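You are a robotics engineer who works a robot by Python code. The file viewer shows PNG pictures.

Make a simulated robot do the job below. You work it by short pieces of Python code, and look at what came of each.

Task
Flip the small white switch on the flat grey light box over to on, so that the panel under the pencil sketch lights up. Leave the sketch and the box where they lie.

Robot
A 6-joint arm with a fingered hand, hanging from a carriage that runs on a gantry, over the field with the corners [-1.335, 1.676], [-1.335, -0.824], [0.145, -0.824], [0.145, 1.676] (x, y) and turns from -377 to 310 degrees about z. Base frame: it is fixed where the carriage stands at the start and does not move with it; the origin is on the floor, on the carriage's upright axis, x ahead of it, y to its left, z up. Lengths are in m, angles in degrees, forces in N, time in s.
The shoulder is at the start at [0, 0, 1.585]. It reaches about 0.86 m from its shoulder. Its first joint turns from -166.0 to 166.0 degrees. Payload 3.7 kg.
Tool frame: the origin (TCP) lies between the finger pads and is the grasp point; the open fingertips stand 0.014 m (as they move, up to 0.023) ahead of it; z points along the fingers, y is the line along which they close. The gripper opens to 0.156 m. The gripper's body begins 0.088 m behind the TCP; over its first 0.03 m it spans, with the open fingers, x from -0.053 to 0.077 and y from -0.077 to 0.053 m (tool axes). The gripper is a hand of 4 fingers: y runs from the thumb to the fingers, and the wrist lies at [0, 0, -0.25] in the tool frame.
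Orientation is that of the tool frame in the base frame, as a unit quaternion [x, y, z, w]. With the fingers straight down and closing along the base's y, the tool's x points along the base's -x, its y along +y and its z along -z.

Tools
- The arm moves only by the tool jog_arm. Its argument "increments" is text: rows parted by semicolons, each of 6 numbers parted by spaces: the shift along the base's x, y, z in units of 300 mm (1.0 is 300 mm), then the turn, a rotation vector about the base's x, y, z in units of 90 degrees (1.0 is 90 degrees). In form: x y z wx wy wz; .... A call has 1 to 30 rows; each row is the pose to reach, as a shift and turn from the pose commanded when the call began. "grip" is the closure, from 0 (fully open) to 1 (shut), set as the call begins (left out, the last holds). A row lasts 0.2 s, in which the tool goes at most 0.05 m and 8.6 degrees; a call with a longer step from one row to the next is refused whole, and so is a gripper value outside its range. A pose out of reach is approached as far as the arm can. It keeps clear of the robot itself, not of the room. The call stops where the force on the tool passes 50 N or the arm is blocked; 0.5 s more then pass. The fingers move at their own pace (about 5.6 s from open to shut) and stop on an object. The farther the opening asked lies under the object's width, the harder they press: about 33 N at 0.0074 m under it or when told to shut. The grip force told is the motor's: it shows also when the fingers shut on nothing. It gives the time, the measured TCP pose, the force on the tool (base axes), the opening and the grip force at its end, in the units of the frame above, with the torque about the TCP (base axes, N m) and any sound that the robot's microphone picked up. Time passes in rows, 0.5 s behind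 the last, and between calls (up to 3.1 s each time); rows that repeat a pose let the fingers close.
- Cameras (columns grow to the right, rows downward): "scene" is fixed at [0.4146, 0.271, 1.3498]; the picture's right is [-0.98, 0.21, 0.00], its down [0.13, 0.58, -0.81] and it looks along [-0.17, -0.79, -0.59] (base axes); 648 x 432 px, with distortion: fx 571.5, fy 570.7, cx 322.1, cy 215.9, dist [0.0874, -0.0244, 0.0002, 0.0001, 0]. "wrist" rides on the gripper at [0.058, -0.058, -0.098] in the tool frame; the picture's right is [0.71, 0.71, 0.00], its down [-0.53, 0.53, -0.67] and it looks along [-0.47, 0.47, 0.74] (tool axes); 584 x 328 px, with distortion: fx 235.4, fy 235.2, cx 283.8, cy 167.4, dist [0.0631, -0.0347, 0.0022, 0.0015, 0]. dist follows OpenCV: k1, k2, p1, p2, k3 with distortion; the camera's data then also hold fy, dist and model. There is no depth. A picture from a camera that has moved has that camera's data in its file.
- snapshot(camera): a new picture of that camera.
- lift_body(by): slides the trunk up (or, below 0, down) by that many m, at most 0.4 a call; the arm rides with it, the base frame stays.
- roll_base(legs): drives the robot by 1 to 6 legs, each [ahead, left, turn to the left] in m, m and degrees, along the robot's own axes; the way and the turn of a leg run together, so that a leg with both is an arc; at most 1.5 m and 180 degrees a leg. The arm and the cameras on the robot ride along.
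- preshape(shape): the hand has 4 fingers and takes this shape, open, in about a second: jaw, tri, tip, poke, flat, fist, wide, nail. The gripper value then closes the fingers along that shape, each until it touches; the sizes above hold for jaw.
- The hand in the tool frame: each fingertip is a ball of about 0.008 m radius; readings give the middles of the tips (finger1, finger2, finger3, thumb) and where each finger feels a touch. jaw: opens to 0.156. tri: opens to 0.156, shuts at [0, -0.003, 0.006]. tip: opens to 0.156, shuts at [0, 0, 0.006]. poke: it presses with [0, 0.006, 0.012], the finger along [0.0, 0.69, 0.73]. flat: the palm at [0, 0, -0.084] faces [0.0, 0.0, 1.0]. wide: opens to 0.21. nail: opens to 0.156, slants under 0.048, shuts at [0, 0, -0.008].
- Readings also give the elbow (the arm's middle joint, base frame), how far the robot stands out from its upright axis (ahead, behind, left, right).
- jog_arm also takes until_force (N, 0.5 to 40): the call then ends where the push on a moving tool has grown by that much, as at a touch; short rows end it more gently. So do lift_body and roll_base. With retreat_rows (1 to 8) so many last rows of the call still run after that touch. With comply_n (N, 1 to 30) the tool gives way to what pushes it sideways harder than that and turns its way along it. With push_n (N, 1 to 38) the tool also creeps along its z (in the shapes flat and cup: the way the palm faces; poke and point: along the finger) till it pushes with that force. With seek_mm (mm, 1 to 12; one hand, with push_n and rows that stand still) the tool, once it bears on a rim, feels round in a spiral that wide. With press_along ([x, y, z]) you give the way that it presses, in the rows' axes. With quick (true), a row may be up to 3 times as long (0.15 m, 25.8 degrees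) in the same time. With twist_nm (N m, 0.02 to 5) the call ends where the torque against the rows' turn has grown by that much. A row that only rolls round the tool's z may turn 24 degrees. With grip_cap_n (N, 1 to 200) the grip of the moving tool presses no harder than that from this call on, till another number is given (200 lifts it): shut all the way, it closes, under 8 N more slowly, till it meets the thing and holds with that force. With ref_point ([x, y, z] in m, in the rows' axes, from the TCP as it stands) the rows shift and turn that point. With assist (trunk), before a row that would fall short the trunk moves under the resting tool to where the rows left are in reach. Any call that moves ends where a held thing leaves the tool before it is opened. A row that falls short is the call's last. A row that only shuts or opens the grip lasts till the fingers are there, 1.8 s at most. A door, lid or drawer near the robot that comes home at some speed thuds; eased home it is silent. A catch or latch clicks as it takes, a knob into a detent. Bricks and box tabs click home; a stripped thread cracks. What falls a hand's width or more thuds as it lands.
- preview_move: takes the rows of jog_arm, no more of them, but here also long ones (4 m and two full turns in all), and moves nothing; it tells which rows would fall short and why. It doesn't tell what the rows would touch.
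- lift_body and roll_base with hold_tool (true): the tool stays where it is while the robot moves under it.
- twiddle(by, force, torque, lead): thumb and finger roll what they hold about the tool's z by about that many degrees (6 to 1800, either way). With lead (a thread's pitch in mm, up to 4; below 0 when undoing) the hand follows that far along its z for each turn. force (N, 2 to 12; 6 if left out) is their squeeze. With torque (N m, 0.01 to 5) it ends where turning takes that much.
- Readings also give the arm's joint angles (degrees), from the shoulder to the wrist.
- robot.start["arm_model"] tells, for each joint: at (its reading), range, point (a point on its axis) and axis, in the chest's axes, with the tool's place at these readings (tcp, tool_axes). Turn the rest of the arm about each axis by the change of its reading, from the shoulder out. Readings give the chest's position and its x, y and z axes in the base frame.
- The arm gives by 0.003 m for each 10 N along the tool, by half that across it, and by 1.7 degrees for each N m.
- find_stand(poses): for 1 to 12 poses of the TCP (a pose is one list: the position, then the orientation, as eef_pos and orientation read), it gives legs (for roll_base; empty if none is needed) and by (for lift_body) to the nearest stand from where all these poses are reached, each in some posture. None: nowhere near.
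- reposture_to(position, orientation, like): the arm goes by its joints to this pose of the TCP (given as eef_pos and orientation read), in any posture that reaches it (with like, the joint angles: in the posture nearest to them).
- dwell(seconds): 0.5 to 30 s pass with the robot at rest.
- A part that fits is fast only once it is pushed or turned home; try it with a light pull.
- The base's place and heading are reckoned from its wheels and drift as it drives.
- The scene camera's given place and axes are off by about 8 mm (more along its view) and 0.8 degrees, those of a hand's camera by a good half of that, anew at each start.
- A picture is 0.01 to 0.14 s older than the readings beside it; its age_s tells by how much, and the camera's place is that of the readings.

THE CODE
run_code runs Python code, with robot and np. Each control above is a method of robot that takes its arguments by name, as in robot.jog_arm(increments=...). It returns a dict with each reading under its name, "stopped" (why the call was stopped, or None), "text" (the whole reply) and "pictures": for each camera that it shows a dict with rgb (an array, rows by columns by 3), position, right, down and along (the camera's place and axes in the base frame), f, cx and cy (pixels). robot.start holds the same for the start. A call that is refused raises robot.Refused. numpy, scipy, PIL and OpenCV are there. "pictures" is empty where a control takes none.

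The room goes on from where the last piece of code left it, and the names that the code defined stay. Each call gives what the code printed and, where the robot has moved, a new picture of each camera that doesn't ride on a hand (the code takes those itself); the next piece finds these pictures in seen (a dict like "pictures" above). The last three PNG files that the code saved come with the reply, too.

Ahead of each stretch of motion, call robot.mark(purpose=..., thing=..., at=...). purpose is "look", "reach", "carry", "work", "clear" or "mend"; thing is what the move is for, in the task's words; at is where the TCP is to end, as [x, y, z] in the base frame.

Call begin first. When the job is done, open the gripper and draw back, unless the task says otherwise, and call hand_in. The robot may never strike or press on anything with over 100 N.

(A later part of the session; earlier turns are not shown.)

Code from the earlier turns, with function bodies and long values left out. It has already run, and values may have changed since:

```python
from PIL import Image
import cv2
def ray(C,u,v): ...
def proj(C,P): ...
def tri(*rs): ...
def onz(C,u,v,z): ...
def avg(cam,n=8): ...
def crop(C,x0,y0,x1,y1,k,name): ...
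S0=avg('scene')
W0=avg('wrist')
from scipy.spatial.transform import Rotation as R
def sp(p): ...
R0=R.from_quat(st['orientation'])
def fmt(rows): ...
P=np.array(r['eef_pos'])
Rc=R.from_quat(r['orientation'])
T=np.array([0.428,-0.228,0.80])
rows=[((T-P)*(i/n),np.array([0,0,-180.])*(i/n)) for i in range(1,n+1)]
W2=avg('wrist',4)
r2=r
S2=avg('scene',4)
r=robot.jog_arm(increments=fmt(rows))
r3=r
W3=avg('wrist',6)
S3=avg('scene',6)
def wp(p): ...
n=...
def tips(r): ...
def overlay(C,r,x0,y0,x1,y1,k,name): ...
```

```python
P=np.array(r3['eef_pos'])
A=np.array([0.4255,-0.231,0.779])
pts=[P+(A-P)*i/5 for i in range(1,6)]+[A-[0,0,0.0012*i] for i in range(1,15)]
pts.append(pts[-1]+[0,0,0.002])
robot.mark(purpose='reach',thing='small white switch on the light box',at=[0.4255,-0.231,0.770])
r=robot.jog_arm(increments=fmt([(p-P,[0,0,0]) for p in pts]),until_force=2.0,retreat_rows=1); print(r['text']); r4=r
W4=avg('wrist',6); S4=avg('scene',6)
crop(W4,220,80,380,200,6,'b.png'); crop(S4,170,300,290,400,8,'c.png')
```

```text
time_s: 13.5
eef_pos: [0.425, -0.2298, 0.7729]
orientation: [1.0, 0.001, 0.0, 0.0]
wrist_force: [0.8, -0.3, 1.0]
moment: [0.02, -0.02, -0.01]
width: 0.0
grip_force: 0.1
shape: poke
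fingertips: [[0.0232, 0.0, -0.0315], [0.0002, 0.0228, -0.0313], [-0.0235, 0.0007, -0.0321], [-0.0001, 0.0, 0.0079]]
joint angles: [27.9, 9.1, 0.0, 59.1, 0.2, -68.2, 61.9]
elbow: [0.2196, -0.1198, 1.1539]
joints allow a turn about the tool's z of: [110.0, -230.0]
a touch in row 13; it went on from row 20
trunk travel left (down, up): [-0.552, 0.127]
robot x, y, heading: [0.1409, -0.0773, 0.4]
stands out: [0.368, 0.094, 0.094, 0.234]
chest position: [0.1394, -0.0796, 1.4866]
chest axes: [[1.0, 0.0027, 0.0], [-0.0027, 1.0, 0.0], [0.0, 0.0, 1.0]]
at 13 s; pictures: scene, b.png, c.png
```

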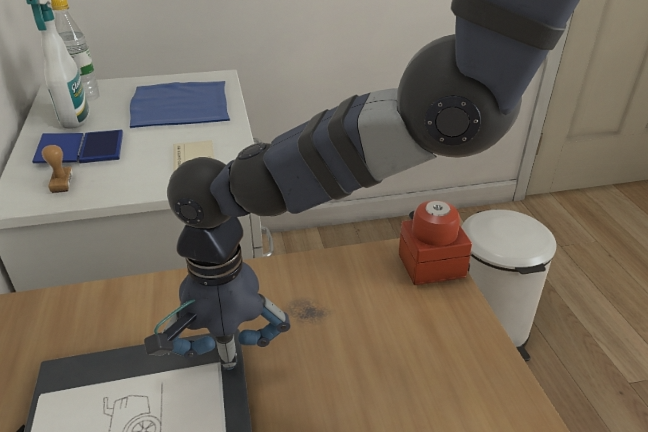

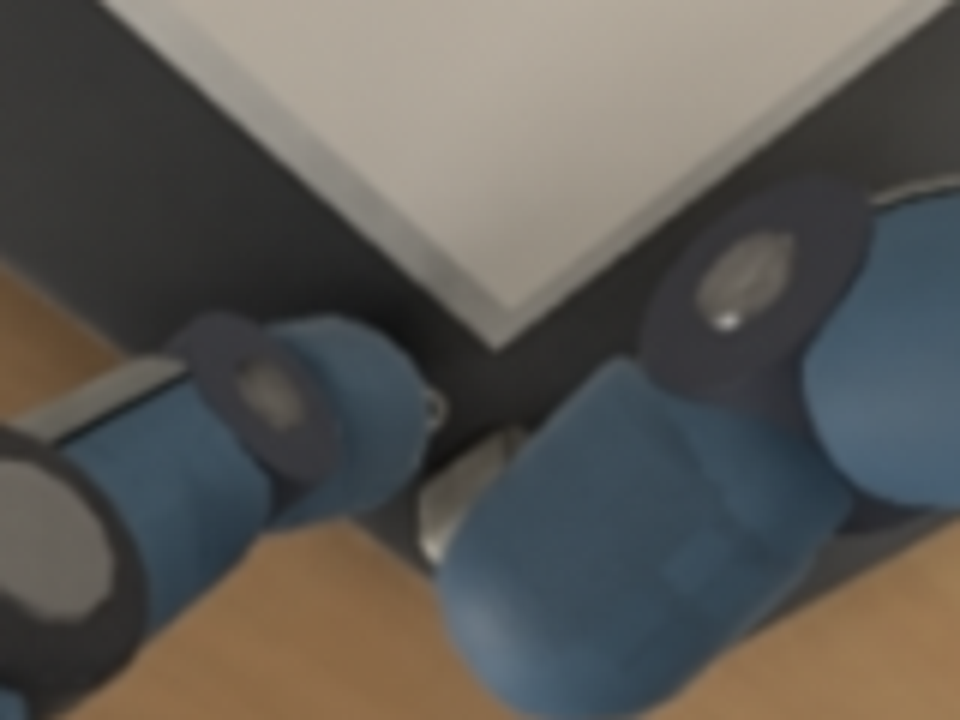

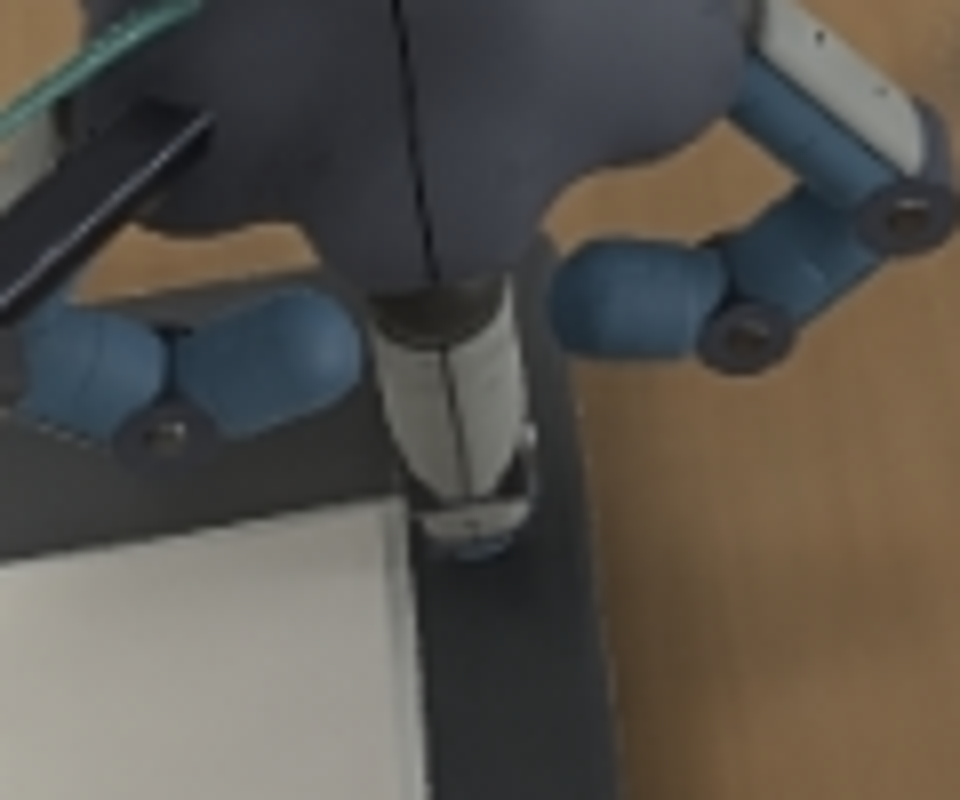

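```python
def corr(C):
    D=dict(C); D['position']=C['position']+0.0045*C['right']+0.0012*C['down']; return D
W3c,W4c=corr(W3),corr(W4)
print('paper',tri(ray(W3c,*wp((466,245))),ray(W4c,*wp((497,351)))),onz(W3c,*wp((466,245)),.756),onz(W4c,*wp((497,351)),.756))
print('O',onz(W3c,*wp((398,300)),.756))
print('knob foot',onz(W4c,*wp((418,492)),.756),onz(W4c,*wp((508,425)),.756))
print(tips(r4)[3])
def bright(C): return C['rgb'][385:400,170:215].reshape(-1,3).mean(0), C['rgb'][280:320,100:200].reshape(-1,3).mean(0)
print(bright(S0),bright(S4))
```

```text
paper (array([ 0.4374, -0.2393,  0.7588]), [0.0002, 0.0002]) [ 0.4365 -0.2406  0.756 ] [ 0.436  -0.2407  0.756 ]
O [ 0.4257 -0.2404  0.756 ]
knob foot [ 0.4174 -0.2486  0.756 ] [ 0.4305 -0.2486  0.756 ]
[ 0.4249 -0.2298  0.765 ]
(array([185.3556, 184.2963, 175.2089]), array([137.8928, 110.931 ,  78.273 ])) (array([162.4222, 159.2074, 150.597 ]), array([116.187 ,  97.0312,  72.977 ]))
at 13 s; pictures: none, as the robot has not moved
```

```python
P=np.array(r4['eef_pos'])
ds=[0.004,0.008,0.011,0.0135,0.016,0.0185,0.021,0.023,0.0245,0.026]
robot.mark(purpose='work',thing='small white switch on the light box',at=(P+[0,-ds[-1],0]).tolist())
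r=robot.jog_arm(increments=fmt([([0,-d,0],[0,0,0]) for d in ds]),until_force=6.0); print(r['text']); r5=r
W5=avg('wrist',6); S5=avg('scene',6)
crop(W5,0,0,584,328,2,'a.png');crop(W5,220,80,380,200,6,'b.png'); crop(S5,170,300,290,400,8,'c.png'); print(bright(S5))
```

```text
time_s: 16.0
eef_pos: [0.4246, -0.2549, 0.7723]
orientation: [1.0, 0.001, -0.001, -0.001]
wrist_force: [-0.5, 1.1, 0.8]
moment: [0.0, -0.01, 0.0]
width: 0.0
grip_force: 0.0
shape: poke
fingertips: [[0.0232, 0.0, -0.0315], [0.0002, 0.0228, -0.0313], [-0.0235, 0.0007, -0.0321], [0.0002, -0.0014, 0.0065]]
touch: [-, -, -, [-0.0007, 0.0052, 0.006]]
joint angles: [31.8, 11.9, 0.0, 55.0, 0.1, -66.9, 58.0]
elbow: [0.2278, -0.1329, 1.1603]
joints allow a turn about the tool's z of: [110.0, -230.0]
trunk travel left (down, up): [-0.552, 0.127]
robot x, y, heading: [0.1409, -0.0773, 0.4]
stands out: [0.368, 0.094, 0.094, 0.26]
chest position: [0.1394, -0.0794, 1.4866]
chest axes: [[1.0, 0.0027, 0.0], [-0.0027, 1.0, 0.0002], [0.0, -0.0002, 1.0]]
heard: click
(array([165.0563, 161.8133, 153.0148]), array([113.1055,  95.879 ,  73.8097]))
at 16 s; pictures: scene, a.png, b.png, c.png
```

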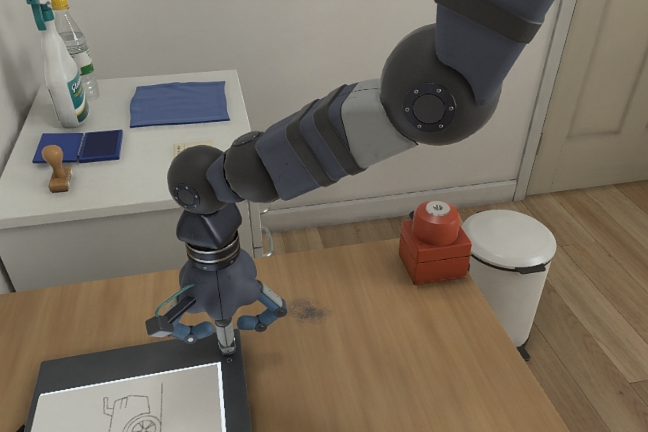

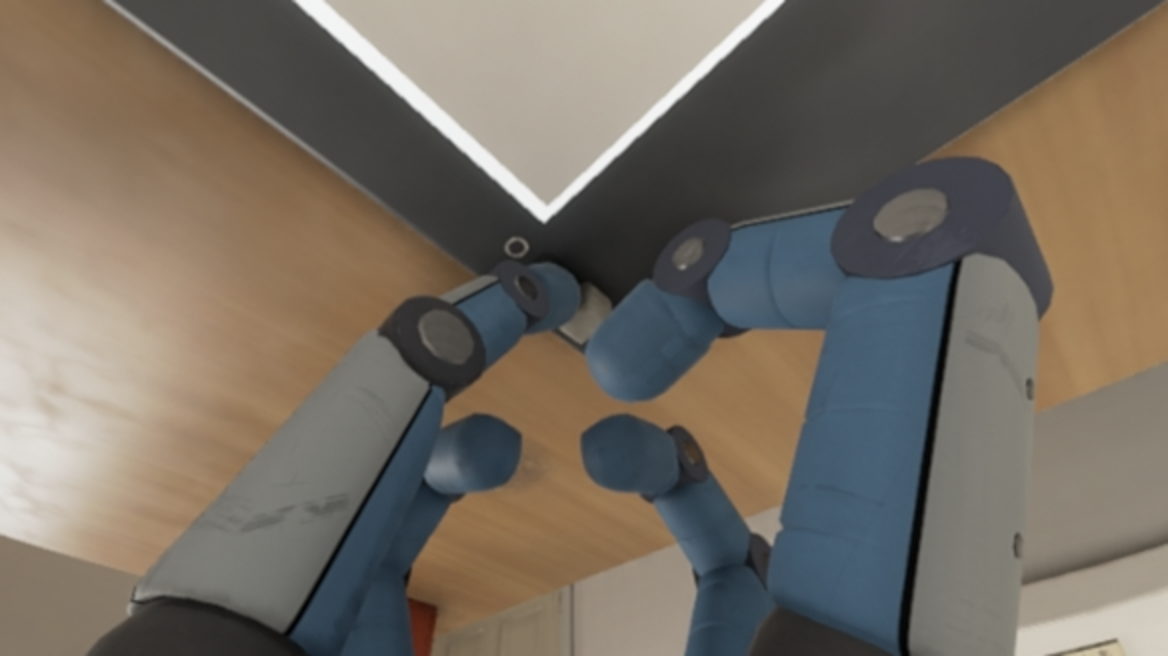

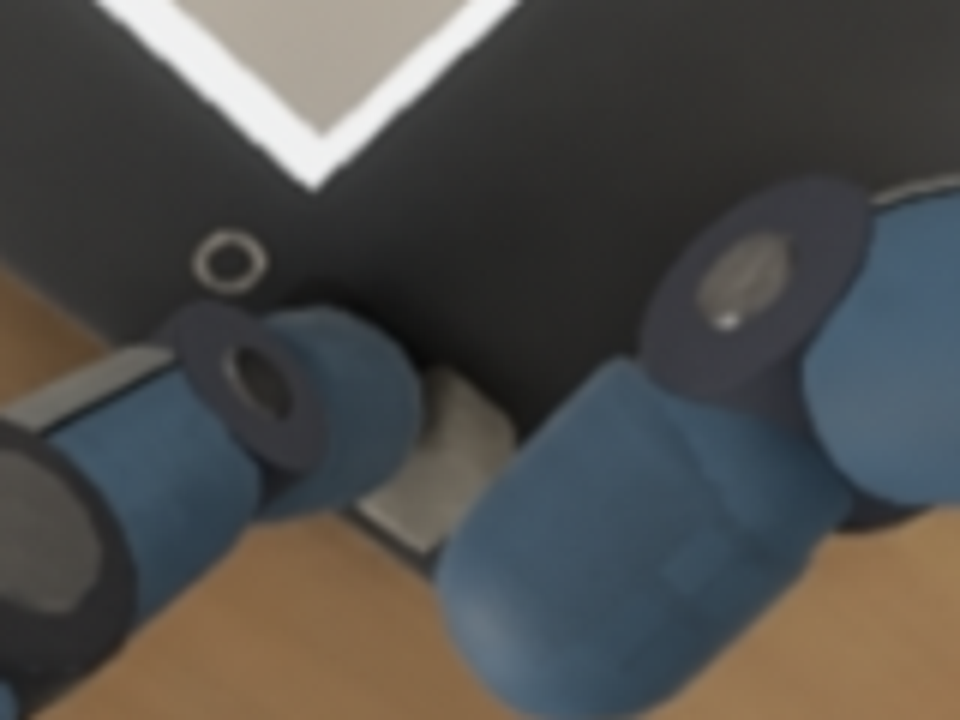

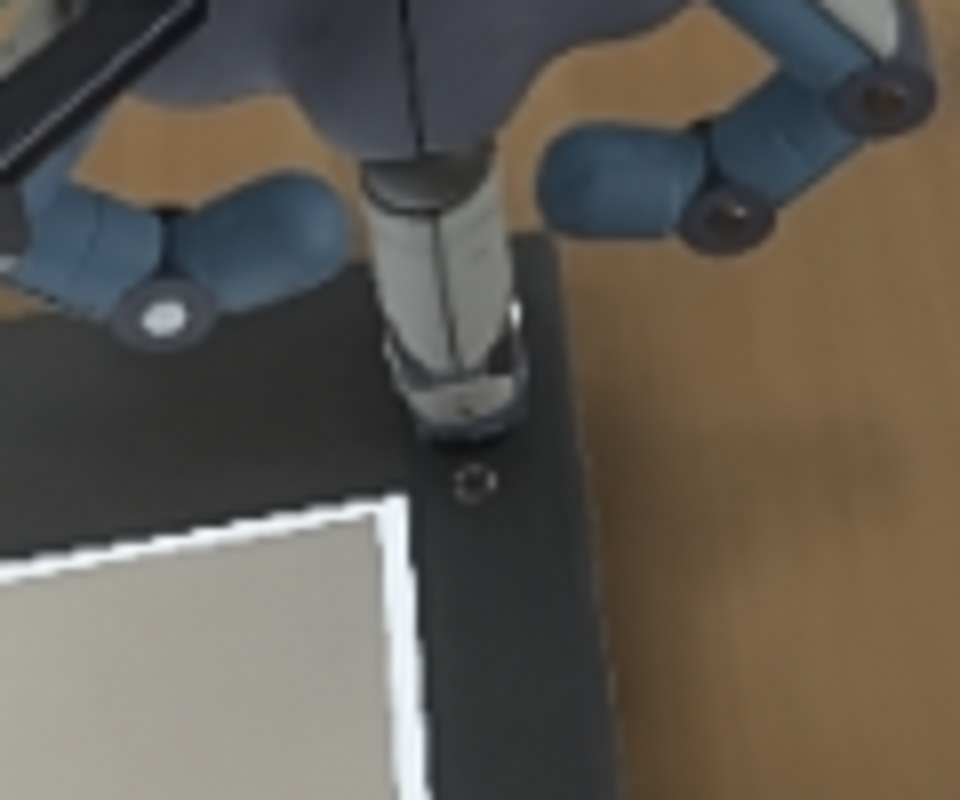

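```python
P=np.array(r5['eef_pos'])
ds=[[0,0.004,0.003],[0,0.007,0.018],[-0.008,0.006,0.05],[-0.02,0.004,0.085],[-0.032,0.002,0.12],[-0.04,0,0.14]]
inc=fmt([(d,[0,0,0]) for d in ds])
pv=robot.preview_move(increments=inc)['text']; print(pv)
if 'every row is in reach' in pv:
    robot.mark(purpose='clear',thing='small white switch on the light box',at=(P+ds[-1]).tolist())
    r=robot.jog_arm(increments=inc); print(r['text'])
    if not r['stopped']:
        r=robot.preshape(shape='jaw'); print(r['text'])
    S6=avg('scene',6); W6=avg('wrist',4)
    Image.fromarray(np.vstack([S0['rgb'][315:432,10:270],S6['rgb'][315:432,10:270]])).resize((1040,936),Image.BICUBIC).save('a.png')
    crop(S6,205,322,255,372,16,'b.png'); crop(W6,0,0,584,328,2,'c.png')
```

```text
every row is in reach
fingertips at the last pose, as now bent (base frame): [[0.408, -0.255, 0.945], [0.385, -0.278, 0.945], [0.362, -0.256, 0.945], [0.385, -0.254, 0.906]]
time_s: 17.7
eef_pos: [0.3843, -0.2545, 0.9126]
orientation: [1.0, 0.002, 0.001, 0.0]
wrist_force: [0.0, -0.3, 1.0]
moment: [-0.02, 0.01, -0.02]
width: 0.0
grip_force: 0.0
shape: poke
fingertips: [[0.0232, 0.0, -0.0315], [0.0002, 0.0228, -0.0313], [-0.0235, 0.0007, -0.0321], [-0.0003, -0.0002, 0.0067]]
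joint angles: [35.8, -0.4, 0.0, 101.8, -0.1, -101.3, 54.3]
elbow: [0.168, -0.0991, 1.146]
joints allow a turn about the tool's z of: [120.0, -230.0]
trunk travel left (down, up): [-0.552, 0.127]
robot x, y, heading: [0.1409, -0.0773, 0.4]
stands out: [0.327, 0.094, 0.094, 0.259]
chest position: [0.1394, -0.0796, 1.4866]
chest axes: [[1.0, 0.0027, 0.0], [-0.0027, 1.0, 0.0], [0.0, 0.0, 1.0]]
time_s: 18.6
eef_pos: [0.3844, -0.2547, 0.9123]
orientation: [1.0, 0.002, 0.0, -0.001]
wrist_force: [0.7, 0.7, 0.3]
moment: [-0.03, 0.04, -0.01]
width: 0.1498
grip_force: 0.0
shape: jaw
fingertips: [[0.0846, -0.0006, 0.0066], [-0.0002, 0.084, 0.0065], [-0.084, 0.0004, 0.0068], [-0.0003, -0.0848, 0.0069]]
joint angles: [35.8, -0.3, 0.0, 101.6, -0.3, -101.3, 54.5]
elbow: [0.168, -0.0991, 1.146]
trunk travel left (down, up): [-0.552, 0.127]
robot x, y, heading: [0.1409, -0.0773, 0.4]
stands out: [0.337, 0.094, 0.094, 0.269]
chest position: [0.1394, -0.0796, 1.4866]
chest axes: [[1.0, 0.0027, 0.0], [-0.0027, 1.0, 0.0], [0.0, 0.0, 1.0]]
at 19 s; pictures: scene, a.png, b.png, c.png
```

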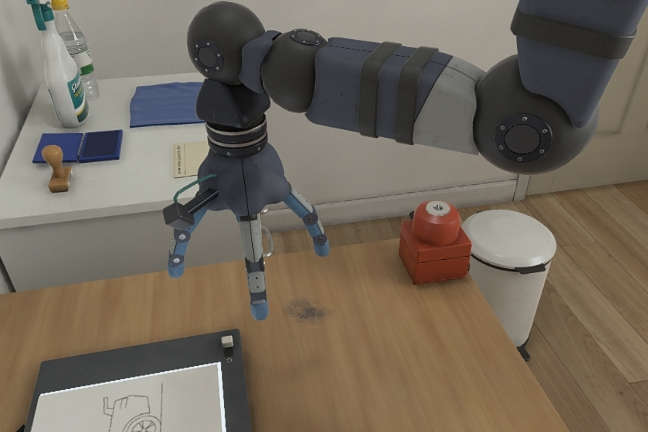

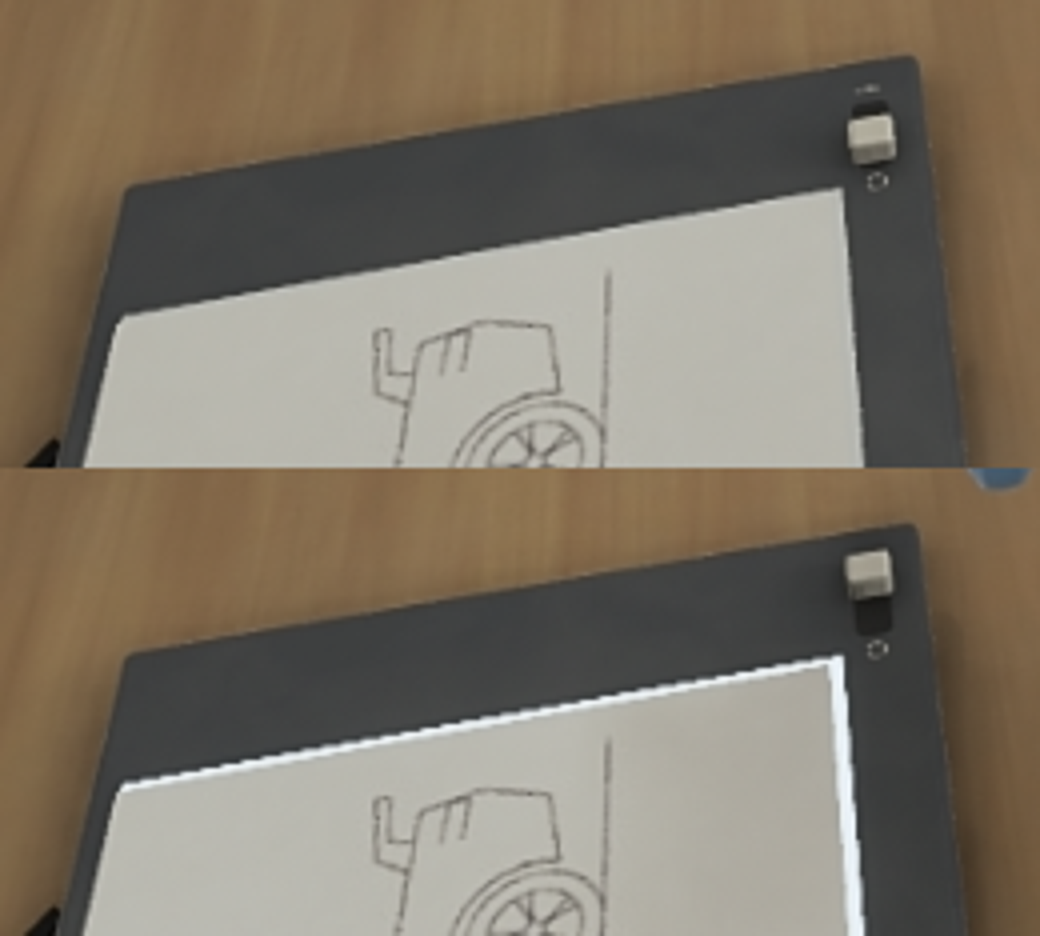

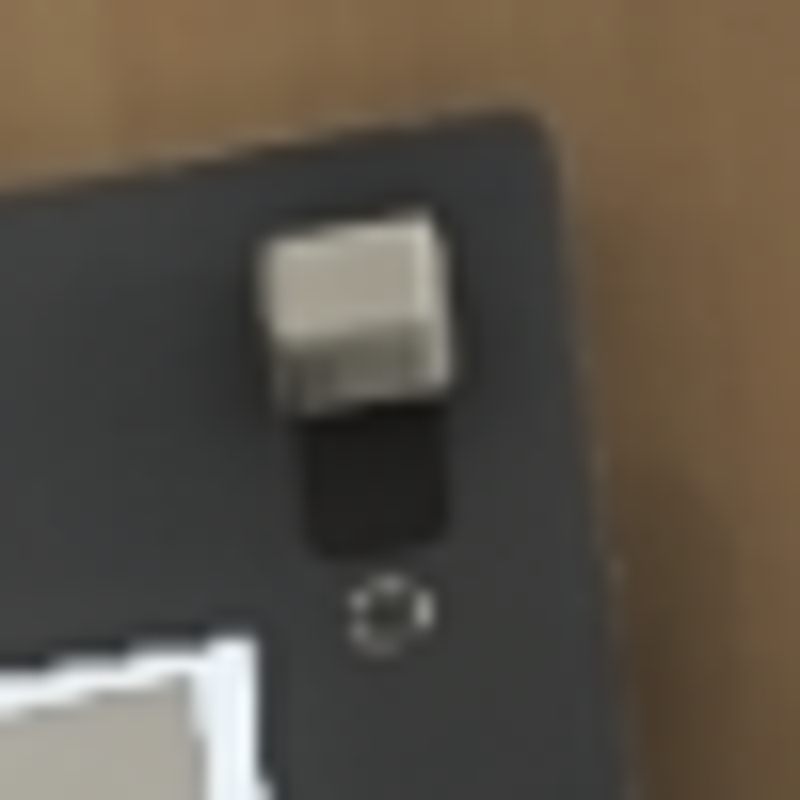

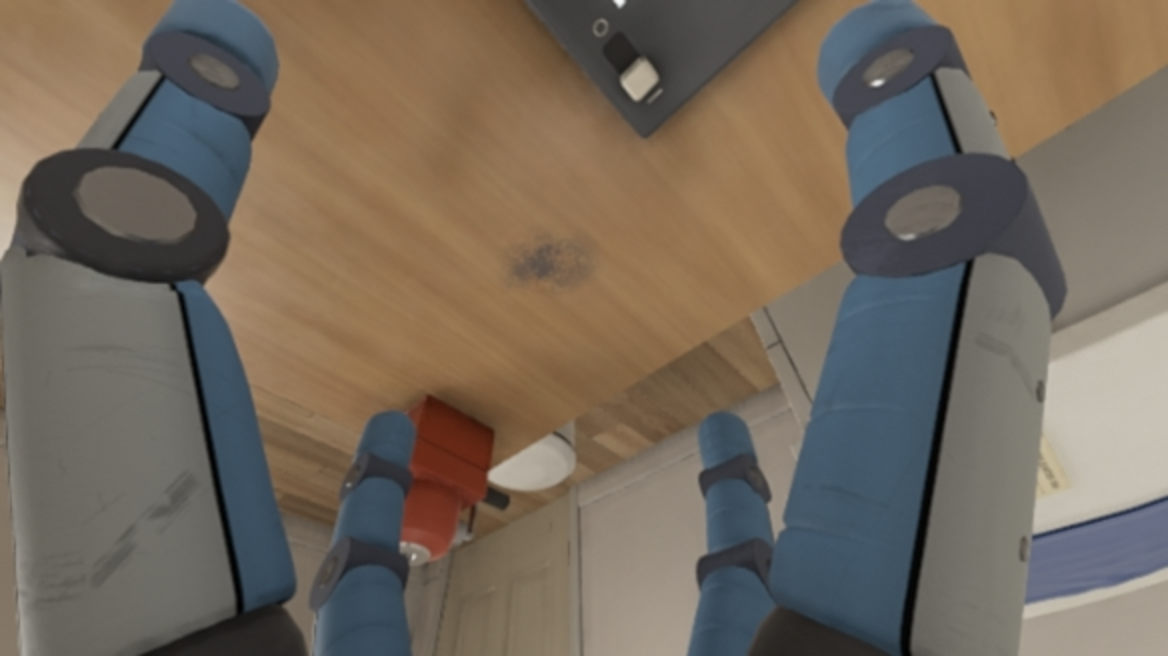

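Request:
hand_in()

```text
Handed in.
```

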